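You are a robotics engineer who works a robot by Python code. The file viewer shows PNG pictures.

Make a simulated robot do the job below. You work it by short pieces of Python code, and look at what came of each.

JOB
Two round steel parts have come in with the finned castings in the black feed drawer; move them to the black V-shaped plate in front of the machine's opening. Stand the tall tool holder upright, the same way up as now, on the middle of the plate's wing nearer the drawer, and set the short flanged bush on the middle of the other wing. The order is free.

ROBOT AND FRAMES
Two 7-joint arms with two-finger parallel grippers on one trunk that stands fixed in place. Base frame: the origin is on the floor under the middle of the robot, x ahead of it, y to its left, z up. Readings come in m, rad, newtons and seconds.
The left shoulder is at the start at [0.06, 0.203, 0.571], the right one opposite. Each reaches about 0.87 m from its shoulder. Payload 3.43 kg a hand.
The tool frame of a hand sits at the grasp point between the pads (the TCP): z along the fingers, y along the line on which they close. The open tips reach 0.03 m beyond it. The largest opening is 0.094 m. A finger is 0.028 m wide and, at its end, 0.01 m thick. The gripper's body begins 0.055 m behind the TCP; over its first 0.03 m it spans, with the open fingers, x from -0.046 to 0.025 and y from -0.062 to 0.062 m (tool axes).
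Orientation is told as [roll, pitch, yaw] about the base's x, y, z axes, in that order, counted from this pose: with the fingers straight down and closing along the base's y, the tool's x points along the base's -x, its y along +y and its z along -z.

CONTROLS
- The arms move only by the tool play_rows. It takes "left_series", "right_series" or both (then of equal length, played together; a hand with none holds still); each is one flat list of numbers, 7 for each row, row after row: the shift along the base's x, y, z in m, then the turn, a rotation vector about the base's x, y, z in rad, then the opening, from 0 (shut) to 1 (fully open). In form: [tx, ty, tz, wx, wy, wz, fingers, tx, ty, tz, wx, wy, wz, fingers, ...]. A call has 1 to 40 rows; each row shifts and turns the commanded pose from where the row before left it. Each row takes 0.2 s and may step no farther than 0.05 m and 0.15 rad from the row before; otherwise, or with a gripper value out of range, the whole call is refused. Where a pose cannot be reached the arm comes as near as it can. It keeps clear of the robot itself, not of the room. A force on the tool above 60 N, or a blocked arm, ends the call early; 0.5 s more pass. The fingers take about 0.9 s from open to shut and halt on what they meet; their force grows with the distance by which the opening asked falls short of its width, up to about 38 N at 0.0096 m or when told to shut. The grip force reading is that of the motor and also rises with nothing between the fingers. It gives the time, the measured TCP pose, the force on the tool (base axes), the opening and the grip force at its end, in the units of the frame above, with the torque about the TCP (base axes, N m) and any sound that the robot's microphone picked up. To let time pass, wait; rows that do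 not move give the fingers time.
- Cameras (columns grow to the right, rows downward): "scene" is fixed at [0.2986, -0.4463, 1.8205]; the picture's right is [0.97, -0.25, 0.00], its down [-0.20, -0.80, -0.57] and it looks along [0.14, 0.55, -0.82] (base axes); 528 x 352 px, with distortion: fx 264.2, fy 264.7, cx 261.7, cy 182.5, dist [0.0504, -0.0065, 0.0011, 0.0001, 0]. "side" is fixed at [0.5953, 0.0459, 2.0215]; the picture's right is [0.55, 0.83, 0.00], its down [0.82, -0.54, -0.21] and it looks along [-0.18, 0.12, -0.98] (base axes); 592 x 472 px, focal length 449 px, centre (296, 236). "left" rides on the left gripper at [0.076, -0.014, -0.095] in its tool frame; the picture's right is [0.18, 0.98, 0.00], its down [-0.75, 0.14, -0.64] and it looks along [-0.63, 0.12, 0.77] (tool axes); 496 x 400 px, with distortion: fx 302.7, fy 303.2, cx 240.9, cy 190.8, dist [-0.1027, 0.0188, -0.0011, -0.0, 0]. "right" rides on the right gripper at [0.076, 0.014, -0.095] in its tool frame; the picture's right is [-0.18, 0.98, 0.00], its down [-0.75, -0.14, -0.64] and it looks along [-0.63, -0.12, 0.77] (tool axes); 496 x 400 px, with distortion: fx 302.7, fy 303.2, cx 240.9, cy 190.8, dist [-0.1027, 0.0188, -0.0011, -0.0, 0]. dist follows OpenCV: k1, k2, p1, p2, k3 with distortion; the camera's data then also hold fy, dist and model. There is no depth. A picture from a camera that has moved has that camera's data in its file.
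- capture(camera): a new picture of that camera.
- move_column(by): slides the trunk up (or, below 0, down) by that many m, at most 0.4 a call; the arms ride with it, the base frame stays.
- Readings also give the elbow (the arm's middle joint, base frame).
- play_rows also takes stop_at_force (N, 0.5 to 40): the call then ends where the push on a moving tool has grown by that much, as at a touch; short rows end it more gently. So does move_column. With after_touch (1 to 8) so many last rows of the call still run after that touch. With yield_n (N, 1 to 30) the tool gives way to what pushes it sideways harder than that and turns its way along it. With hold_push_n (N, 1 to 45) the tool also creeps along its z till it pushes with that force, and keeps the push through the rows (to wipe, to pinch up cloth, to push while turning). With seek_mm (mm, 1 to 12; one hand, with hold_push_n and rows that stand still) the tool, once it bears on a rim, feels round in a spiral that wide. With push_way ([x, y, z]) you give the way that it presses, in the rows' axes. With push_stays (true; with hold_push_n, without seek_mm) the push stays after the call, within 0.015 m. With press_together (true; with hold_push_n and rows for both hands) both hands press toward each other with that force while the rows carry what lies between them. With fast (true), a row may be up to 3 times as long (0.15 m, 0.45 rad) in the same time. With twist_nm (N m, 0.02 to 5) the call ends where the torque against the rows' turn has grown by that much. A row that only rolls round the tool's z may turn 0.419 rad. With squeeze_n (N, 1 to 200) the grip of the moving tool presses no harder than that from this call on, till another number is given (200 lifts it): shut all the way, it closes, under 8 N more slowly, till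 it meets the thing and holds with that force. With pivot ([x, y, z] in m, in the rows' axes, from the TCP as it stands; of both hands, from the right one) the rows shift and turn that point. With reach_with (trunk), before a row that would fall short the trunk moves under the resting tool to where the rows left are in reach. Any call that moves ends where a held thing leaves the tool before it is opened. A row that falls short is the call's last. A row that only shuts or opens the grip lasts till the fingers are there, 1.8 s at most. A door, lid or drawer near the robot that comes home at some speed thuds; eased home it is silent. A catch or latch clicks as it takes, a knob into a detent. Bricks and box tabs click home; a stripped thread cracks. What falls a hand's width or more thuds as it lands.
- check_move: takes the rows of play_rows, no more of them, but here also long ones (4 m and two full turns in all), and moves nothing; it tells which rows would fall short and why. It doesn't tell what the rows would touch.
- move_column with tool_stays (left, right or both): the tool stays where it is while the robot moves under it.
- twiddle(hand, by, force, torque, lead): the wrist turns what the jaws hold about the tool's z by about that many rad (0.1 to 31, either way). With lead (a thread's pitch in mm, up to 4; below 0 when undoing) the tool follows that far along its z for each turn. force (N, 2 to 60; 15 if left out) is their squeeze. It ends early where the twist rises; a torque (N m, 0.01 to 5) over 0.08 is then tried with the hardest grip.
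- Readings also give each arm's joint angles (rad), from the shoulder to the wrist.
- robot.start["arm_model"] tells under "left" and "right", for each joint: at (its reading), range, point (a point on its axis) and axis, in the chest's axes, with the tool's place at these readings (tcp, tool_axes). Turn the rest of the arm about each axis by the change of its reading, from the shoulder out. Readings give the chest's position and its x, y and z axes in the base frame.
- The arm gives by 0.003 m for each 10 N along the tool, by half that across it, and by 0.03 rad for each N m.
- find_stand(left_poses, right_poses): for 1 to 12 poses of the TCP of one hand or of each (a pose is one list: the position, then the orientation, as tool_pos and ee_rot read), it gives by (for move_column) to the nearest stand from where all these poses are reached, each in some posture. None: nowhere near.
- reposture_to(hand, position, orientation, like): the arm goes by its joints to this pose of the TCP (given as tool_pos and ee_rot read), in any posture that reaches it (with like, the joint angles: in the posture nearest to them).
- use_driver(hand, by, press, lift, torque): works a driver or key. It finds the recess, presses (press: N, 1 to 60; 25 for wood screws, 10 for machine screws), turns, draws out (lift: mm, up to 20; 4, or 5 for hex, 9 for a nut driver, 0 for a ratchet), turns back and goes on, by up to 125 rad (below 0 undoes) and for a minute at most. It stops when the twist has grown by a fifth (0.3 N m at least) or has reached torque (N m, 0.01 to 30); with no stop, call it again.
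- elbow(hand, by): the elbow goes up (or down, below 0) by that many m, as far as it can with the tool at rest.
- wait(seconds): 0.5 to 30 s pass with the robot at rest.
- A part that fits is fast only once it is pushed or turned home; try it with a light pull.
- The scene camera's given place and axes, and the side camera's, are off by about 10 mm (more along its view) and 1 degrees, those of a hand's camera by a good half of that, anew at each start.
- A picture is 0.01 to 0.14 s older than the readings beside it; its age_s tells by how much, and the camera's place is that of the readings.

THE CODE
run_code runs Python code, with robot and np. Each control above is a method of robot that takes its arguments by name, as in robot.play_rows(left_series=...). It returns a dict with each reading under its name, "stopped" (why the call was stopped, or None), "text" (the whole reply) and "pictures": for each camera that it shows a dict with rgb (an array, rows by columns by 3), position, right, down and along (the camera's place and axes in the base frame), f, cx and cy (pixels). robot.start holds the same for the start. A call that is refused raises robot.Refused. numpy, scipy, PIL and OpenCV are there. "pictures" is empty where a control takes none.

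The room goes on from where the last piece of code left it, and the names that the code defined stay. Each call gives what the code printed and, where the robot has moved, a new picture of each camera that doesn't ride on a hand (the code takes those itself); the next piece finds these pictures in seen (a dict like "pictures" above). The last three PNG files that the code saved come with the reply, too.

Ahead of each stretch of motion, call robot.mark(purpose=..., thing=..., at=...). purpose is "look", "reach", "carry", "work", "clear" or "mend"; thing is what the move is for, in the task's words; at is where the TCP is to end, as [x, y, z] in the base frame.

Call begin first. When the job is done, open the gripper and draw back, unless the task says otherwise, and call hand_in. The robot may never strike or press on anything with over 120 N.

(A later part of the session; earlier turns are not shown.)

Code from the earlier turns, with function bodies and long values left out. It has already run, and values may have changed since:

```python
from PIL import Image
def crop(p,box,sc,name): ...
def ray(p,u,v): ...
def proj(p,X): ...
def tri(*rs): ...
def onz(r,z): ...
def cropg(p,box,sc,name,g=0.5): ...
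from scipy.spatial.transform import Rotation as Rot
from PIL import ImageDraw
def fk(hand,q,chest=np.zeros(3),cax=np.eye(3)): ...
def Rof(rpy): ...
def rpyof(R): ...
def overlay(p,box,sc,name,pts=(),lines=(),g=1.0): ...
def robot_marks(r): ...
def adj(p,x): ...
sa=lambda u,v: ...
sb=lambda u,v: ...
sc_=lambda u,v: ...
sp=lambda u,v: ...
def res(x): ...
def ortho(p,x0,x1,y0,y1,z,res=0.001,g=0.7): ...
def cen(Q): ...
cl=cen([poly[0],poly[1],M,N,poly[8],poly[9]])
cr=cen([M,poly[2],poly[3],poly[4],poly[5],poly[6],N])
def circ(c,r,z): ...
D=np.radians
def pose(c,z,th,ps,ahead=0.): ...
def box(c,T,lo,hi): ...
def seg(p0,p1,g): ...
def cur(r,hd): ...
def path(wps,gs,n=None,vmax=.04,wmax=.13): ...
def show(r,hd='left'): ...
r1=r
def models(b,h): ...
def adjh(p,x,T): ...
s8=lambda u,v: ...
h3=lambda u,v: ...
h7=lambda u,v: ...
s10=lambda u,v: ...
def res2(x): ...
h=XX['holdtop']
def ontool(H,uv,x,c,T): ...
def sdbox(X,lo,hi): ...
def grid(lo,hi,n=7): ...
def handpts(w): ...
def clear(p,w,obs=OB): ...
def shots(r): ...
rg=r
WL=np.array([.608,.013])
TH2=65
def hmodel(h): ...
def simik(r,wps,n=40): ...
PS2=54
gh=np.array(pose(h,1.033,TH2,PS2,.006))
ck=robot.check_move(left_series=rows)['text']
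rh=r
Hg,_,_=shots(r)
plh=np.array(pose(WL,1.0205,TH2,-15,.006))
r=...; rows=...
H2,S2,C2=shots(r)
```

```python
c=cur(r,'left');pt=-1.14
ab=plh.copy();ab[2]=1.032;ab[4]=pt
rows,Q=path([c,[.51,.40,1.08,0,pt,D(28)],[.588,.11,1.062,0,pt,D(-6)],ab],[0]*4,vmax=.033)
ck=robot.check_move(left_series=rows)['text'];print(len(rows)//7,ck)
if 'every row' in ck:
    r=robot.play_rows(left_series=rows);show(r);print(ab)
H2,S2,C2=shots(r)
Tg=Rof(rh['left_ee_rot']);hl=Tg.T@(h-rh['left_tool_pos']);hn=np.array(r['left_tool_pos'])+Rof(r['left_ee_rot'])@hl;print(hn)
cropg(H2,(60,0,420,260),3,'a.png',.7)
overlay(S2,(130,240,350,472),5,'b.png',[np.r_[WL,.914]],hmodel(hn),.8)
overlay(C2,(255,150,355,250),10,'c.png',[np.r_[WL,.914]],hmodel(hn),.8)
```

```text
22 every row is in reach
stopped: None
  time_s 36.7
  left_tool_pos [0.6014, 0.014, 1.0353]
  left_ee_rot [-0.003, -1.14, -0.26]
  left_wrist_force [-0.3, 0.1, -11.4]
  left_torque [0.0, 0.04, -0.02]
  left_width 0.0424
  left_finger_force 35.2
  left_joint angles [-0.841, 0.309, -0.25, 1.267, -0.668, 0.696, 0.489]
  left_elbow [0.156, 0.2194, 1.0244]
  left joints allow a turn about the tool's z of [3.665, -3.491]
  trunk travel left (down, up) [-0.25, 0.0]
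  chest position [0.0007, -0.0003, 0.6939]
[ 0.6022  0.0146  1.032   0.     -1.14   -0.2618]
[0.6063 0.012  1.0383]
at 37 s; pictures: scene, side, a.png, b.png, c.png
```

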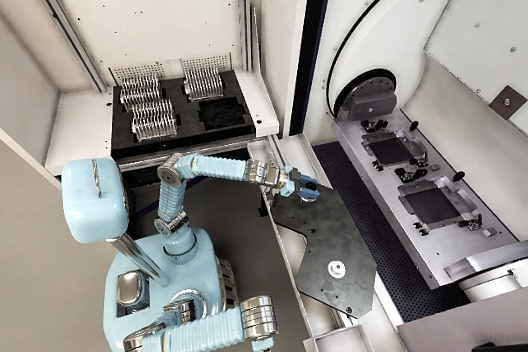

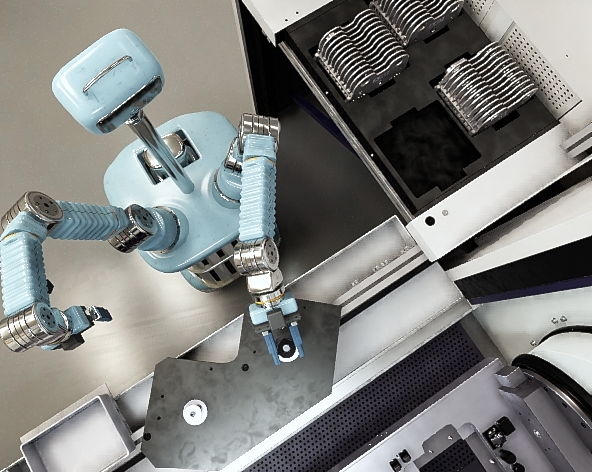

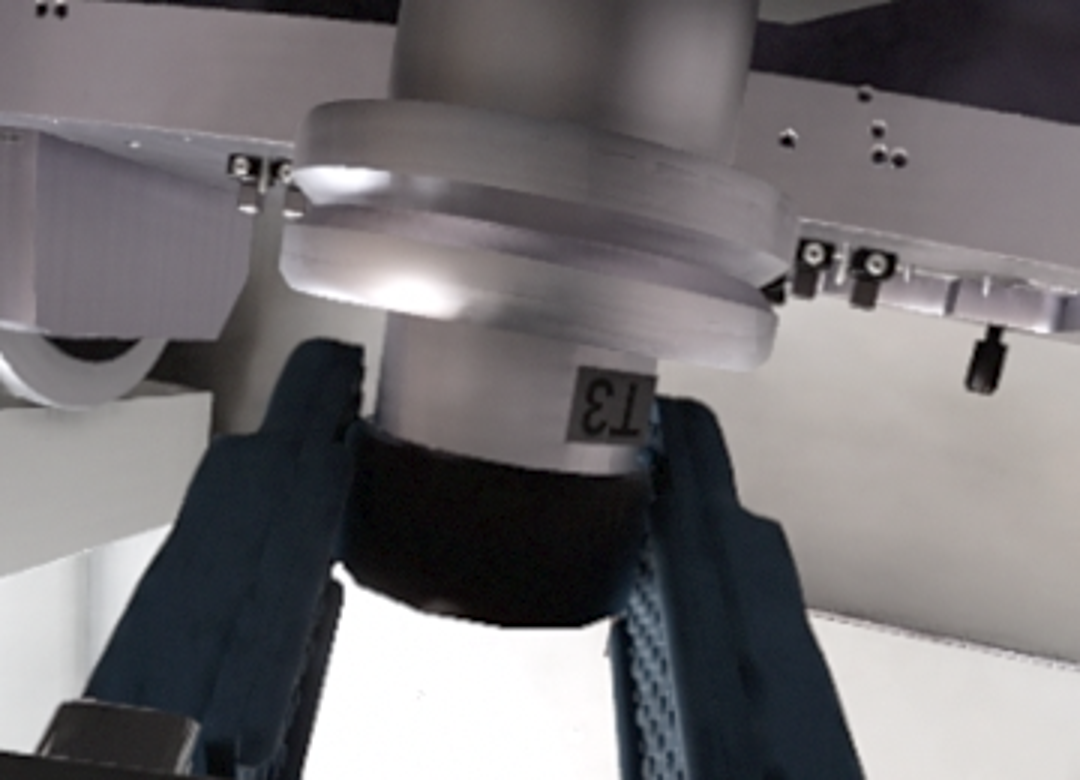

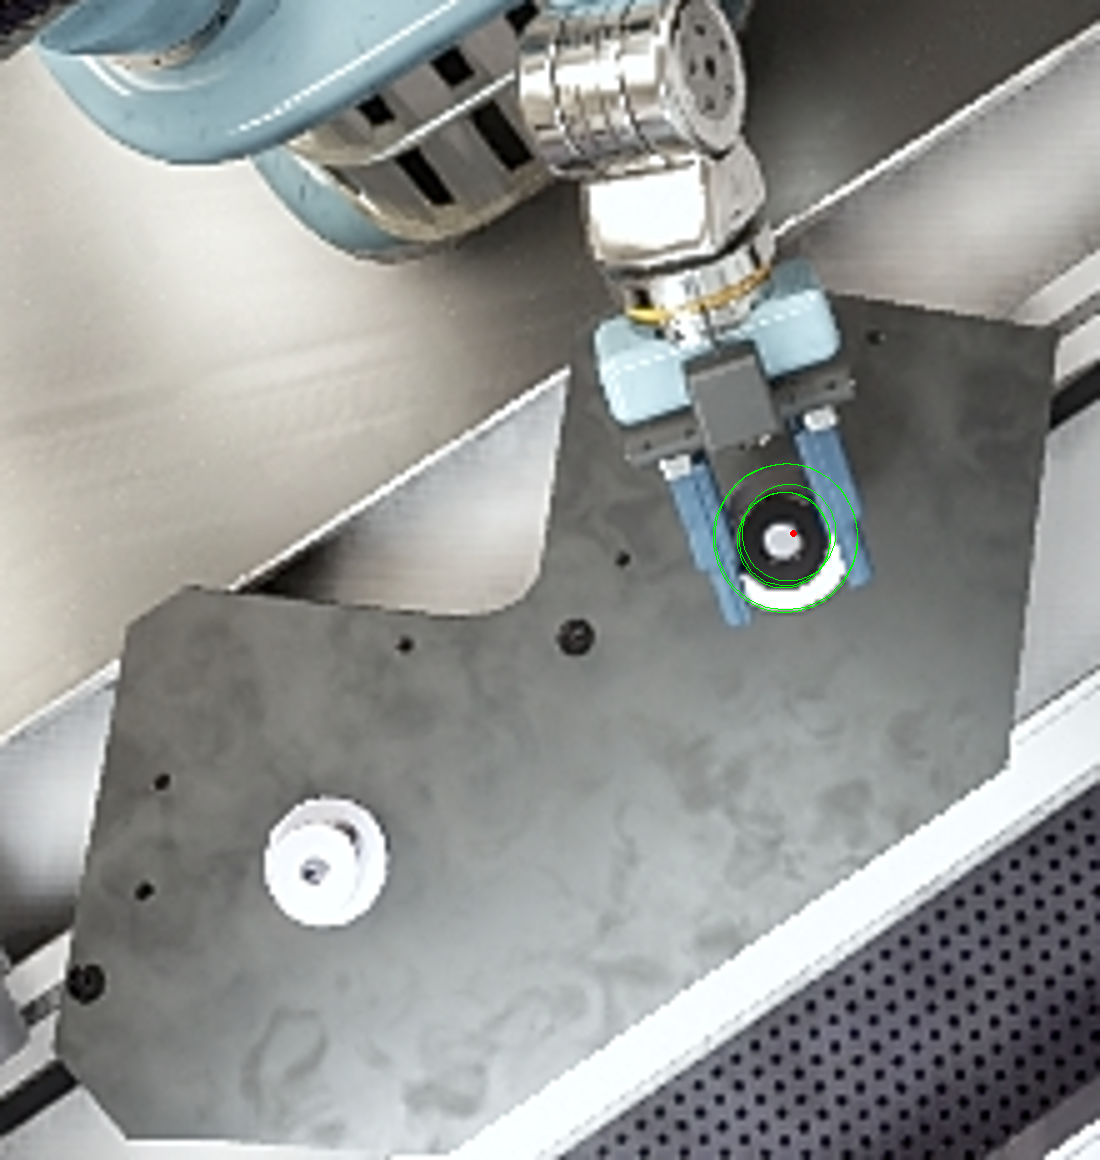

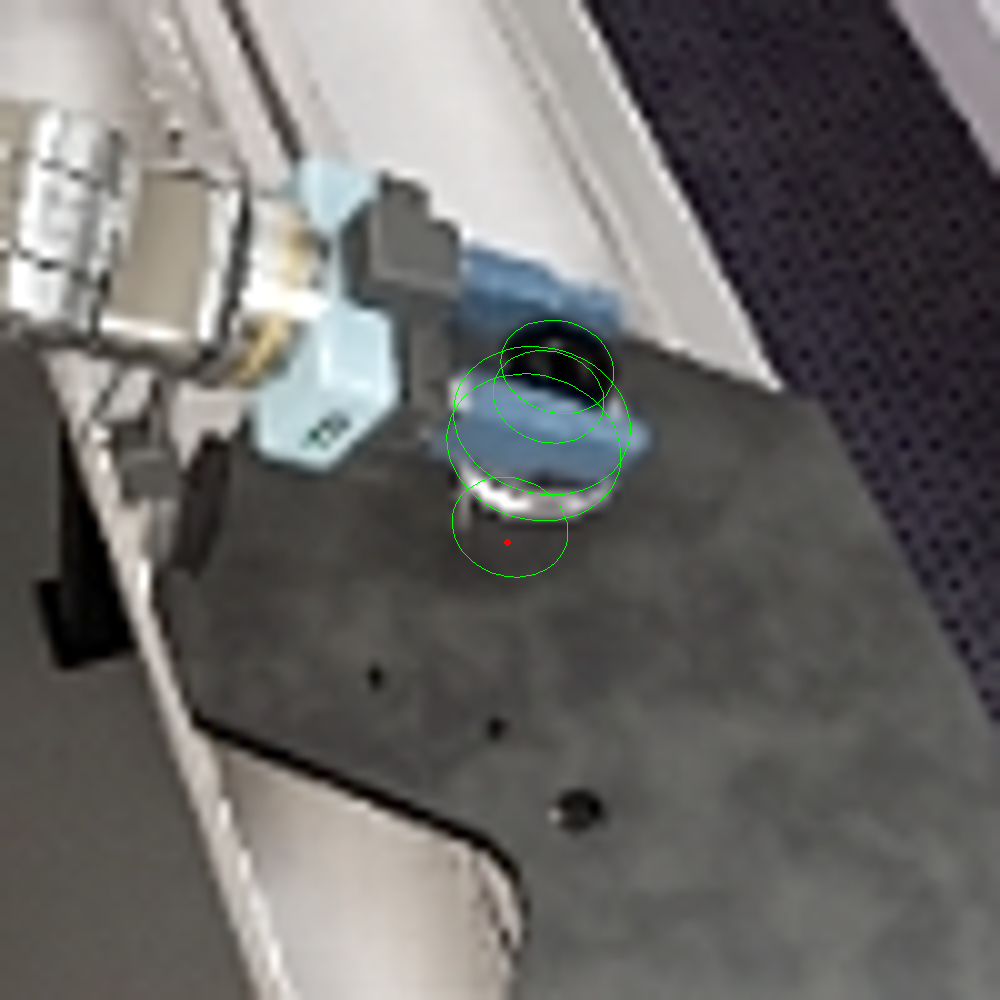

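```python
rows=[]
for dz,k in((.004,1),(.005,1),(.003,0),(.002,0),(.002,0),(.0015,0),(.0015,0),(.0015,0),(.0015,0)): rows+=[.0008*k,.0005*k,-dz,0,0,0,0]
r=robot.play_rows(left_series=rows,stop_at_force=11);show(r)
H2,S2,C2=shots(r)
cropg(H2,(60,0,420,260),3,'a.png',.7)
```

```text
stopped: stopped in row 8 (left hand): the force on the tool changed by as much as was asked; the commanded pose now lies on the row's line, as far along as the tool got
  time_s 38.8
  left_tool_pos [0.6032, 0.0154, 1.0207]
  left_ee_rot [-0.002, -1.14, -0.261]
  left_wrist_force [-1.1, 1.0, -8.2]
  left_torque [0.03, 0.05, -0.03]
  left_width 0.0424
  left_finger_force 35.3
  left_joint angles [-0.841, 0.298, -0.264, 1.326, -0.691, 0.653, 0.52]
  left_elbow [0.1565, 0.2254, 1.0274]
  left joints allow a turn about the tool's z of [3.665, -3.491]
  trunk travel left (down, up) [-0.25, 0.0]
  chest position [0.0004, -0.0003, 0.6937]
at 39 s; pictures: scene, side, a.png
```

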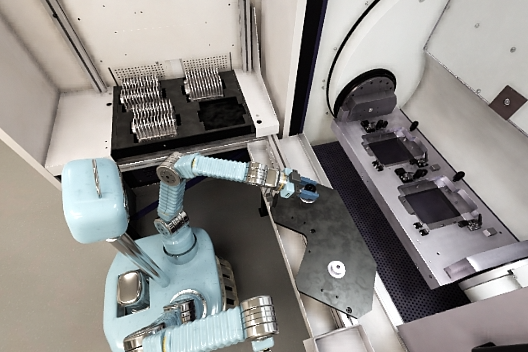

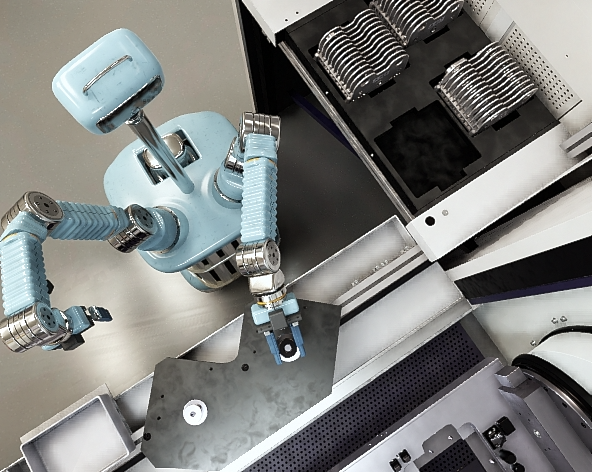

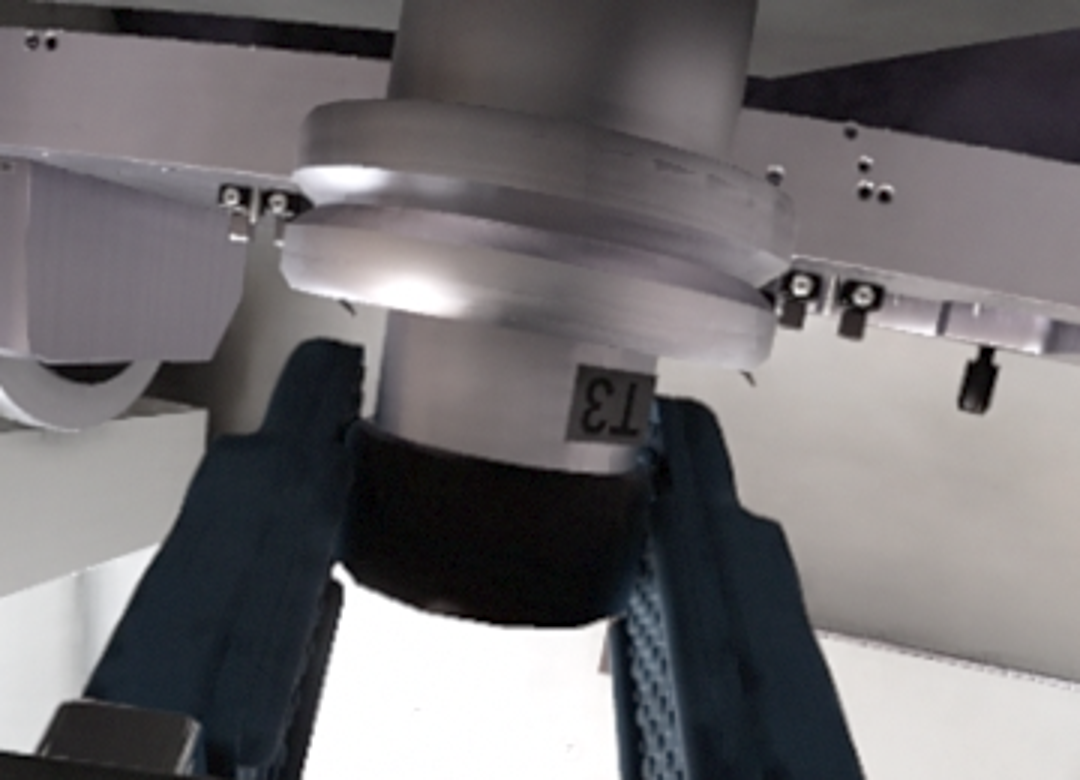

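```python
r=robot.play_rows(left_series=[0,0,-.0012,0,0,0,0]);show(r)
c=cur(r,'left');T=Rof(c[3:]);out=c.copy();out[:3]+=-T[:,2]*.14+[0,0,.01]
if r['stopped'] is None and r['left_wrist_force'][2]>-7.5:
    robot.mark(purpose='clear',thing='tall tool holder',at=[float(x) for x in out[:3]])
    r=robot.play_rows(left_series=[0,0,0,0,0,0,.85]);show(r)
    rows,Q=path([cur(r,'left'),out],[.85,1])
    ck=robot.check_move(left_series=rows)['text'];print(ck)
    if r['left_width']>.07 and 'every row' in ck:
        r=robot.play_rows(left_series=rows);print(r['text'])
H2,S2,C2=shots(r)
hf=np.r_[WL,1.0237]
overlay(H2,(0,0,496,400),2,'a.png',[],hmodel(hf),.7)
im=Image.fromarray(ortho(S2,.40,.82,-.46,.24,.915,.0005));d=ImageDraw.Draw(im)
for c_ in(cl,cr):
    u,v=(.24-c_[1])/.0005,(.82-c_[0])/.0005;d.ellipse((u-5,v-5,u+5,v+5),fill='red')
im.save('b.png')
cropg(C2,(90,40,400,335),4,'c.png',.7)
```

```text
stopped: None
  time_s 39.1
  left_tool_pos [0.6031, 0.0154, 1.0207]
  left_ee_rot [-0.002, -1.14, -0.261]
  left_wrist_force [-0.3, 0.6, -8.0]
  left_torque [0.02, -0.02, 0.03]
  left_width 0.0424
  left_finger_force 36.0
  left_joint angles [-0.841, 0.297, -0.264, 1.328, -0.693, 0.651, 0.522]
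  left_elbow [0.1583, 0.2234, 1.0256]
  left joints allow a turn about the tool's z of [3.665, -3.491]
  trunk travel left (down, up) [-0.25, 0.0]
  chest position [0.0005, -0.0003, 0.6938]
at 39 s; pictures: scene, side, a.png, b.png, c.png
```

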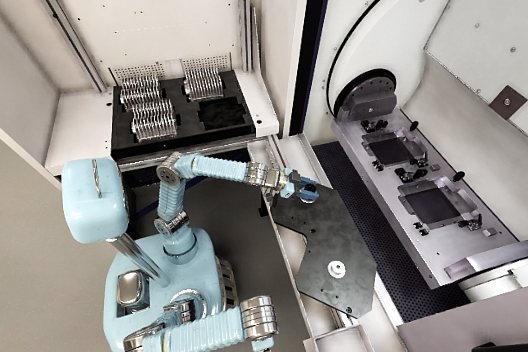

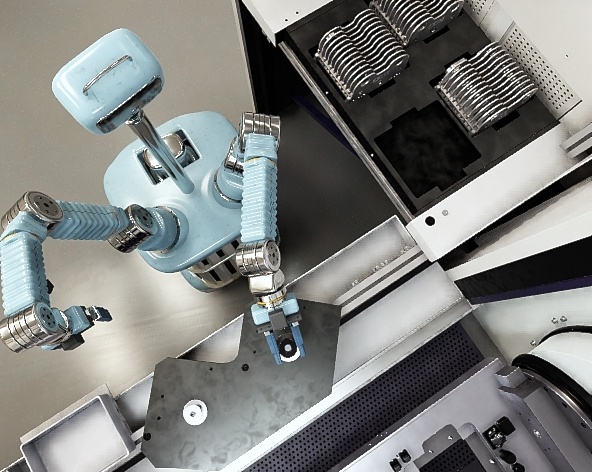

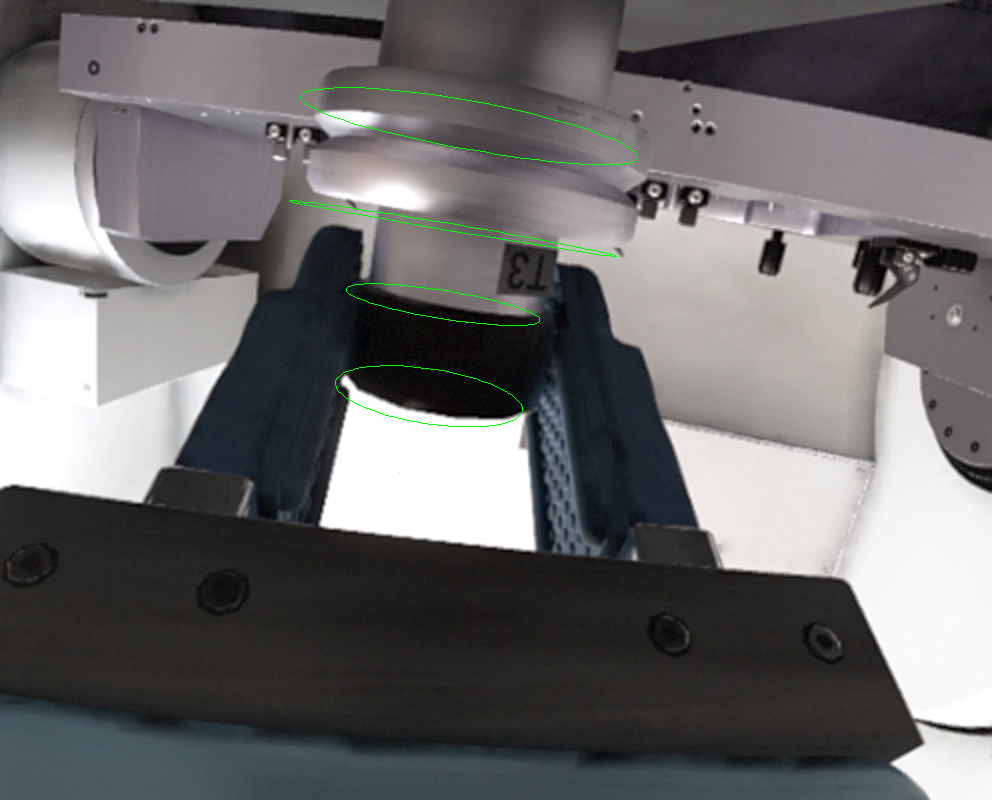

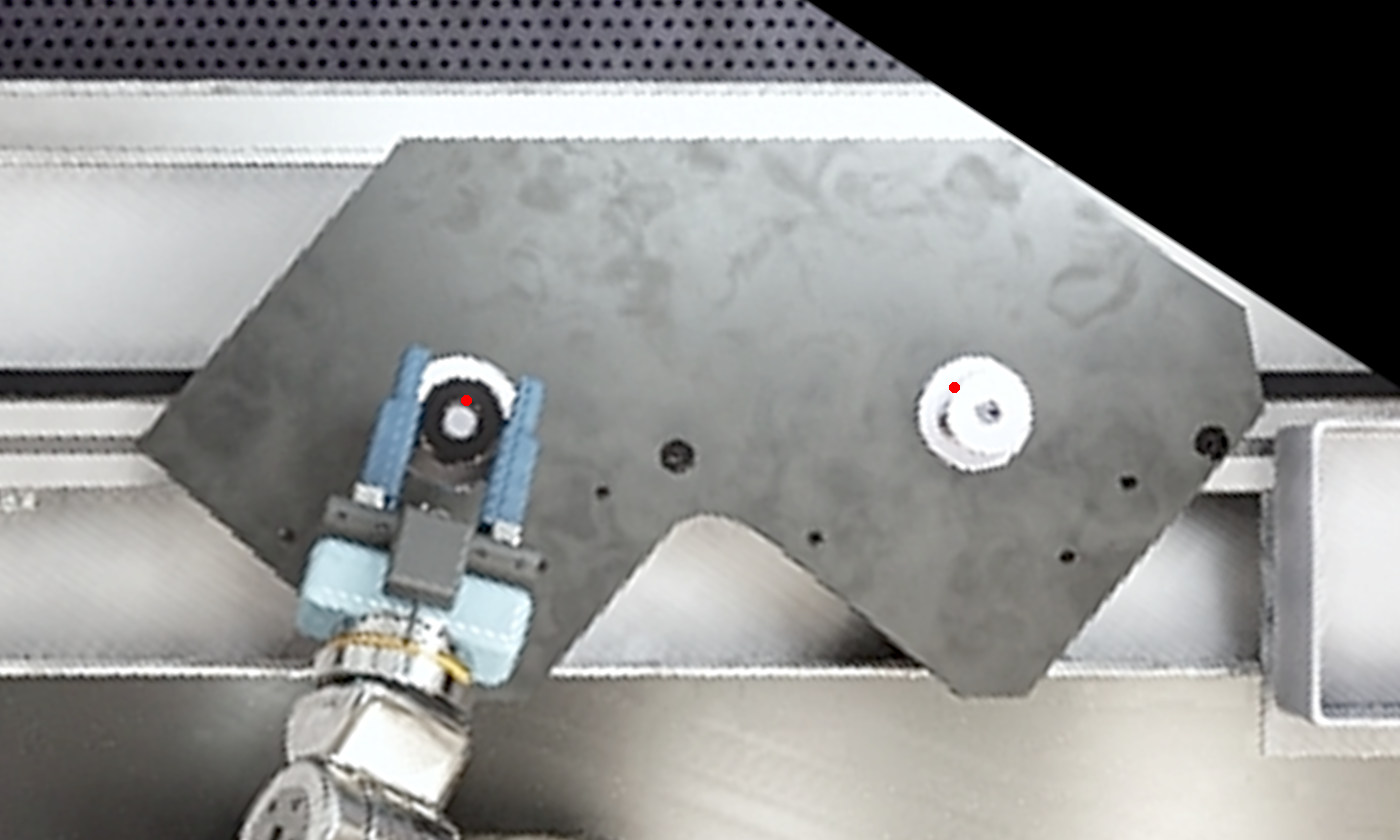

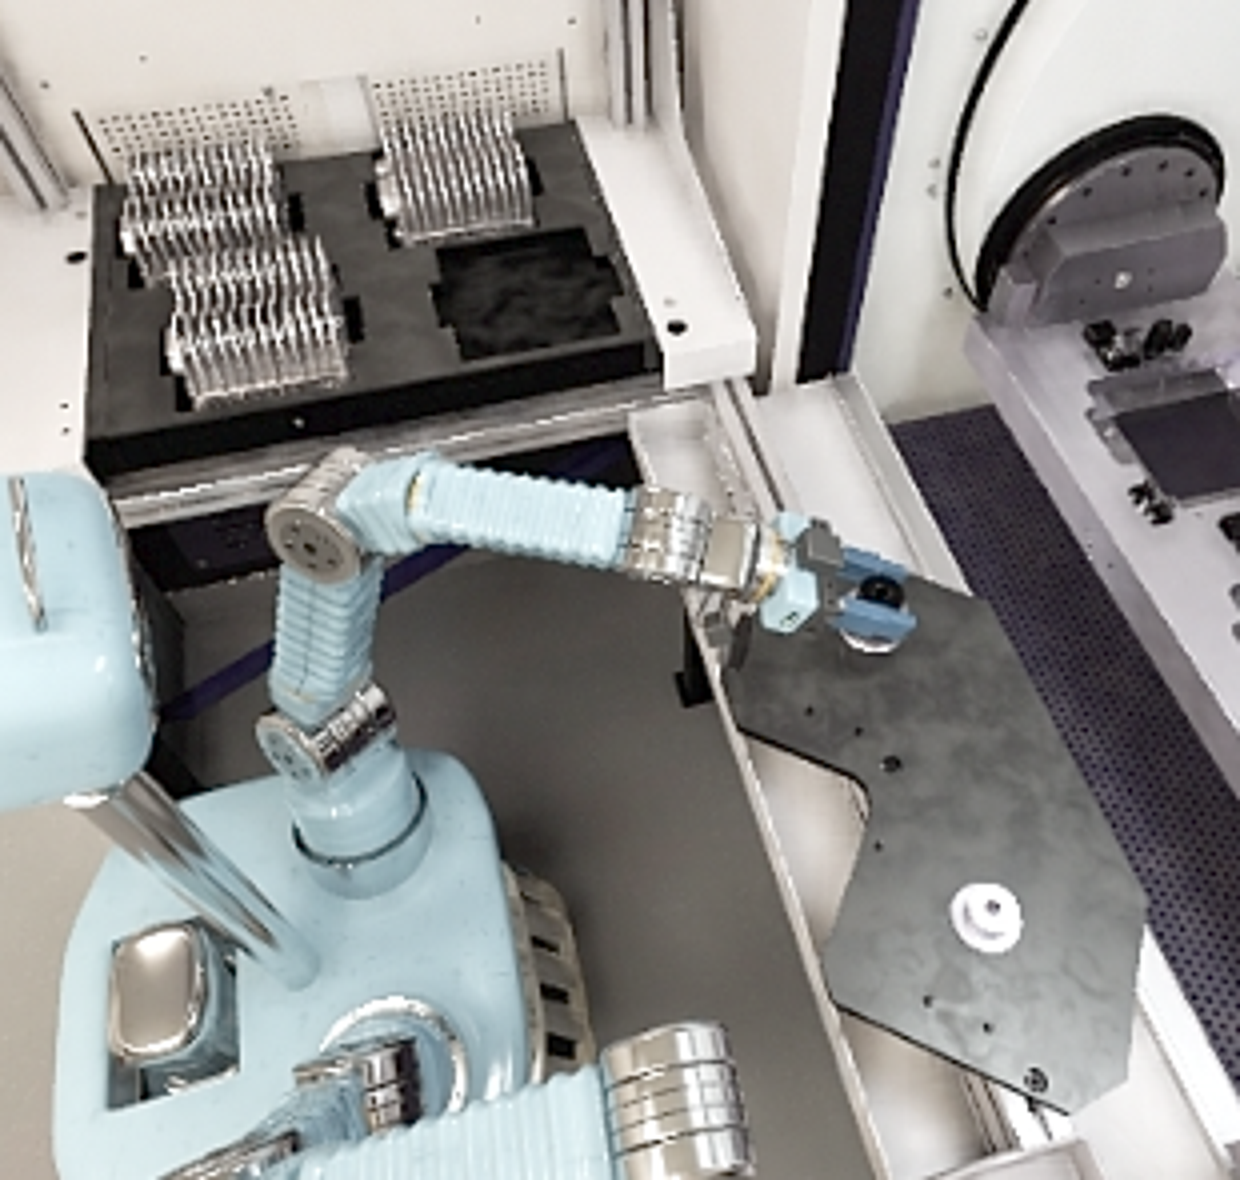

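```python
robot.mark(purpose='clear',thing='tall tool holder',at=[float(x) for x in out[:3]])
r=robot.play_rows(left_series=[0,0,0,0,0,0,.85]);show(r)
rows,Q=path([cur(r,'left'),out],[.85,1])
ck=robot.check_move(left_series=rows)['text'];print(ck)
if r['left_width']>.07 and 'every row' in ck and np.linalg.norm(r['left_wrist_force'])<3:
    r=robot.play_rows(left_series=rows);print(r['text'])
H2,S2,C2=shots(r)
overlay(H2,(0,0,496,400),2,'a.png',[],hmodel(hf),.7)
im=Image.fromarray(ortho(S2,.40,.82,-.46,.24,.915,.0005));d=ImageDraw.Draw(im)
for c_ in(cl,cr):
    u,v=(.24-c_[1])/.0005,(.82-c_[0])/.0005;d.ellipse((u-5,v-5,u+5,v+5),fill='red')
im.save('b.png')
cropg(C2,(90,40,400,335),4,'c.png',.7)
```

```text
stopped: None
  time_s 40.9
  left_tool_pos [0.6027, 0.0149, 1.0212]
  left_ee_rot [0.002, -1.139, -0.261]
  left_wrist_force [1.1, 0.9, 0.2]
  left_mean force [-0.3, 0.16, -2.43]
  left_torque [0.04, 0.01, -0.01]
  left_width 0.08
  left_finger_force 0.1
  left_joint angles [-0.841, 0.298, -0.264, 1.326, -0.693, 0.653, 0.52]
  left_elbow [0.1545, 0.2256, 1.0255]
  right_mean force [-0.34, 0.03, -0.06]
  left joints allow a turn about the tool's z of [3.665, -3.491]
  trunk travel left (down, up) [-0.25, 0.0]
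  chest position [0.0019, -0.0015, 0.6935]
every row is in reach
time_s: 42.8
left_tool_pos: [0.4792, 0.0475, 1.0871]
left_ee_rot: [-0.006, -1.144, -0.256]
left_wrist_force: [0.5, -0.5, 0.0]
left_torque: [0.0, -0.02, 0.01]
left_width: 0.0935
left_finger_force: 0.1
left_joint angles: [-1.019, 0.023, -0.185, 1.44, -0.834, 0.935, 0.611]
left_elbow: [0.0894, 0.2898, 1.0287]
right_tool_pos: [0.3192, -0.3501, 0.9807]
right_ee_rot: [0.001, 0.0, 0.001]
right_wrist_force: [-0.2, 0.2, -0.3]
right_torque: [-0.01, 0.02, 0.02]
right_width: 0.0938
right_finger_force: 0.1
right_joint angles: [0.045, -0.14, 0.131, 1.267, -0.368, 2.016, -0.077]
right_elbow: [0.0488, -0.3121, 1.0198]
left joints allow a turn about the tool's z of: [3.491, -2.269]
trunk travel left (down, up): [-0.25, 0.0]
chest position: [0.0016, -0.0014, 0.6935]
chest axes: [[1.0, 0.0, -0.0013], [0.0, 1.0, 0.0006], [0.0013, -0.0006, 1.0]]
at 43 s; pictures: scene, side, a.png, b.png, c.png
```

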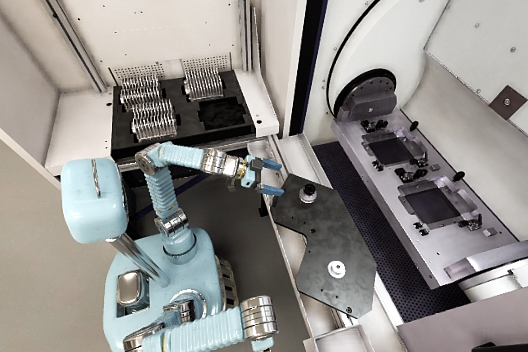

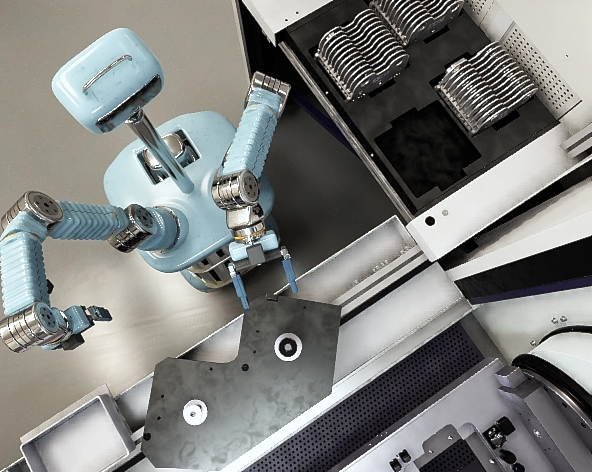

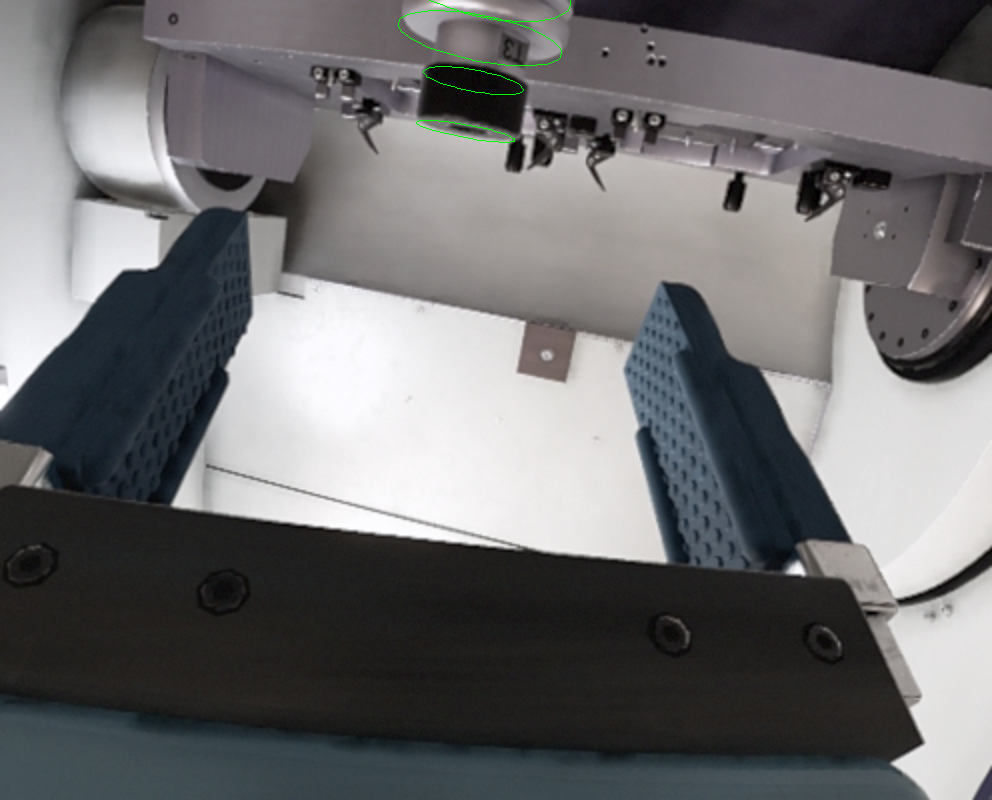

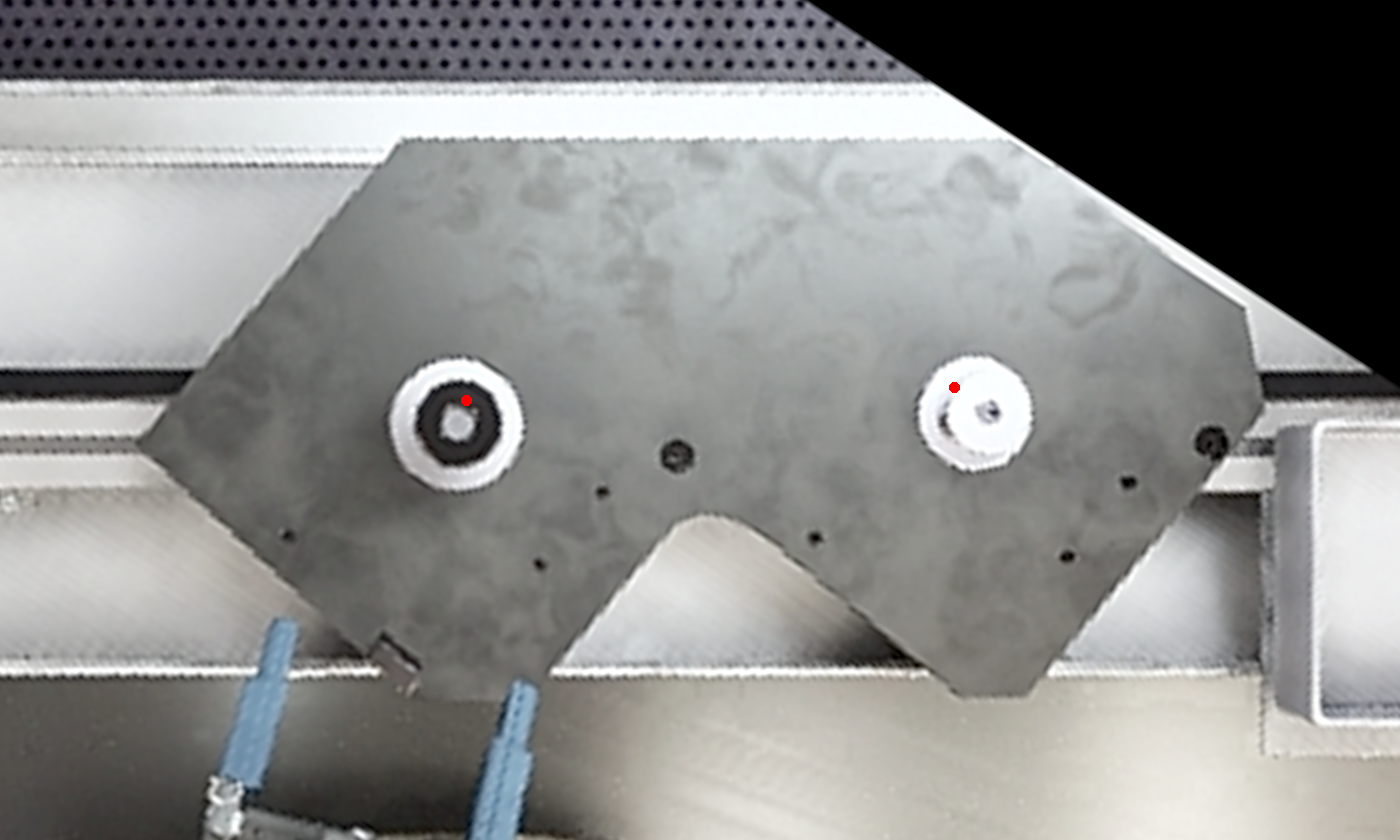

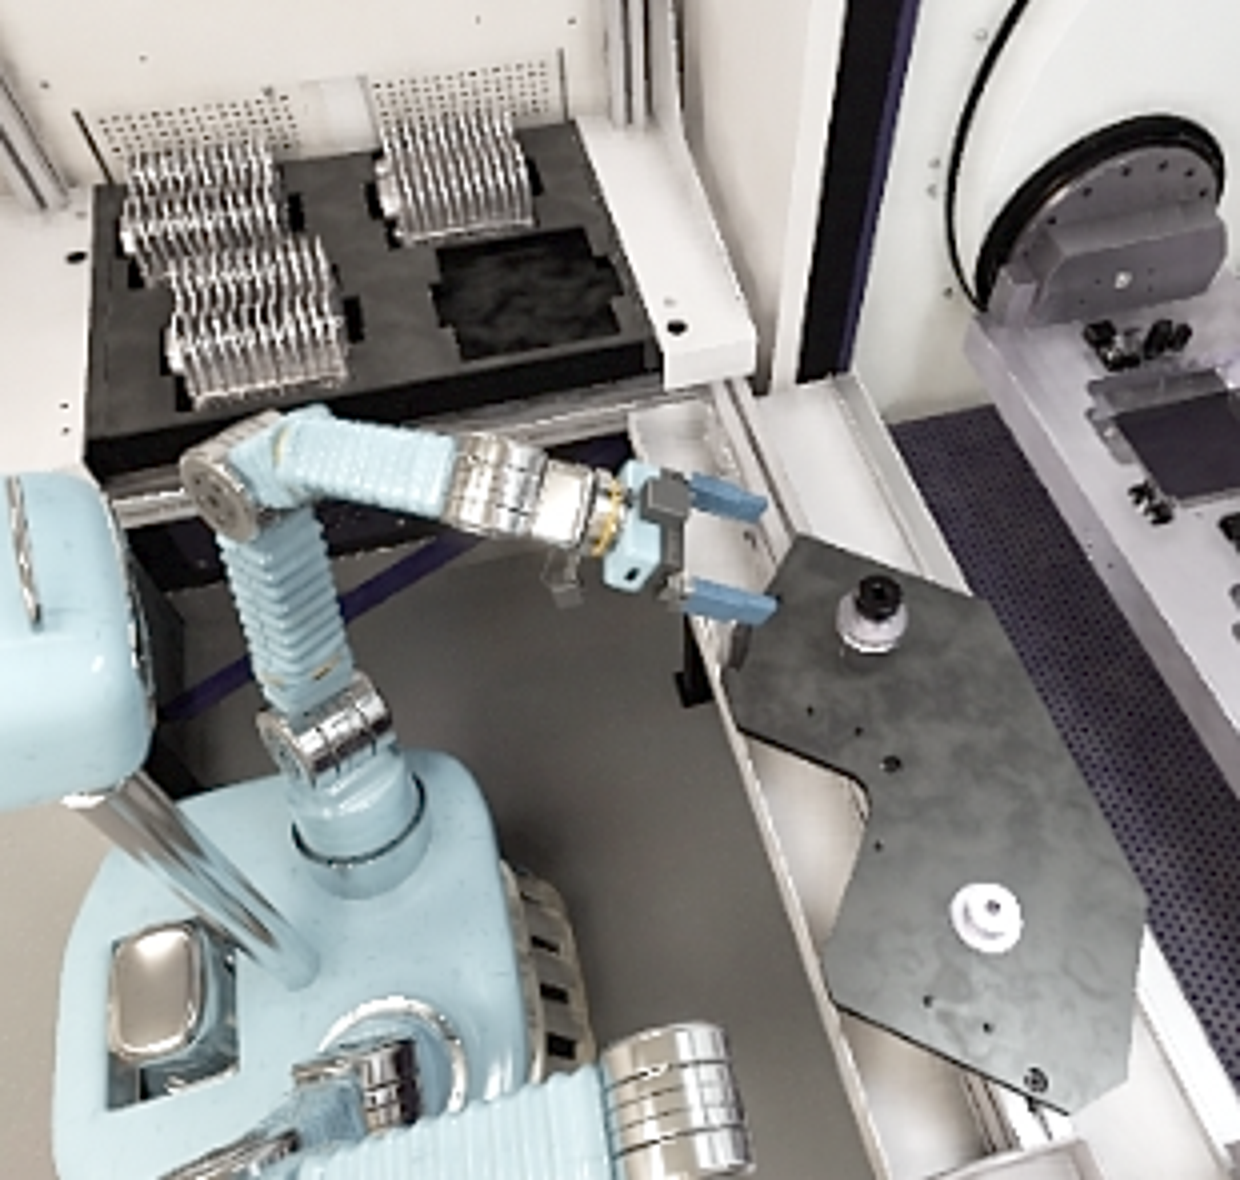

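Request:
hand_in()

```text
Handed in.
```

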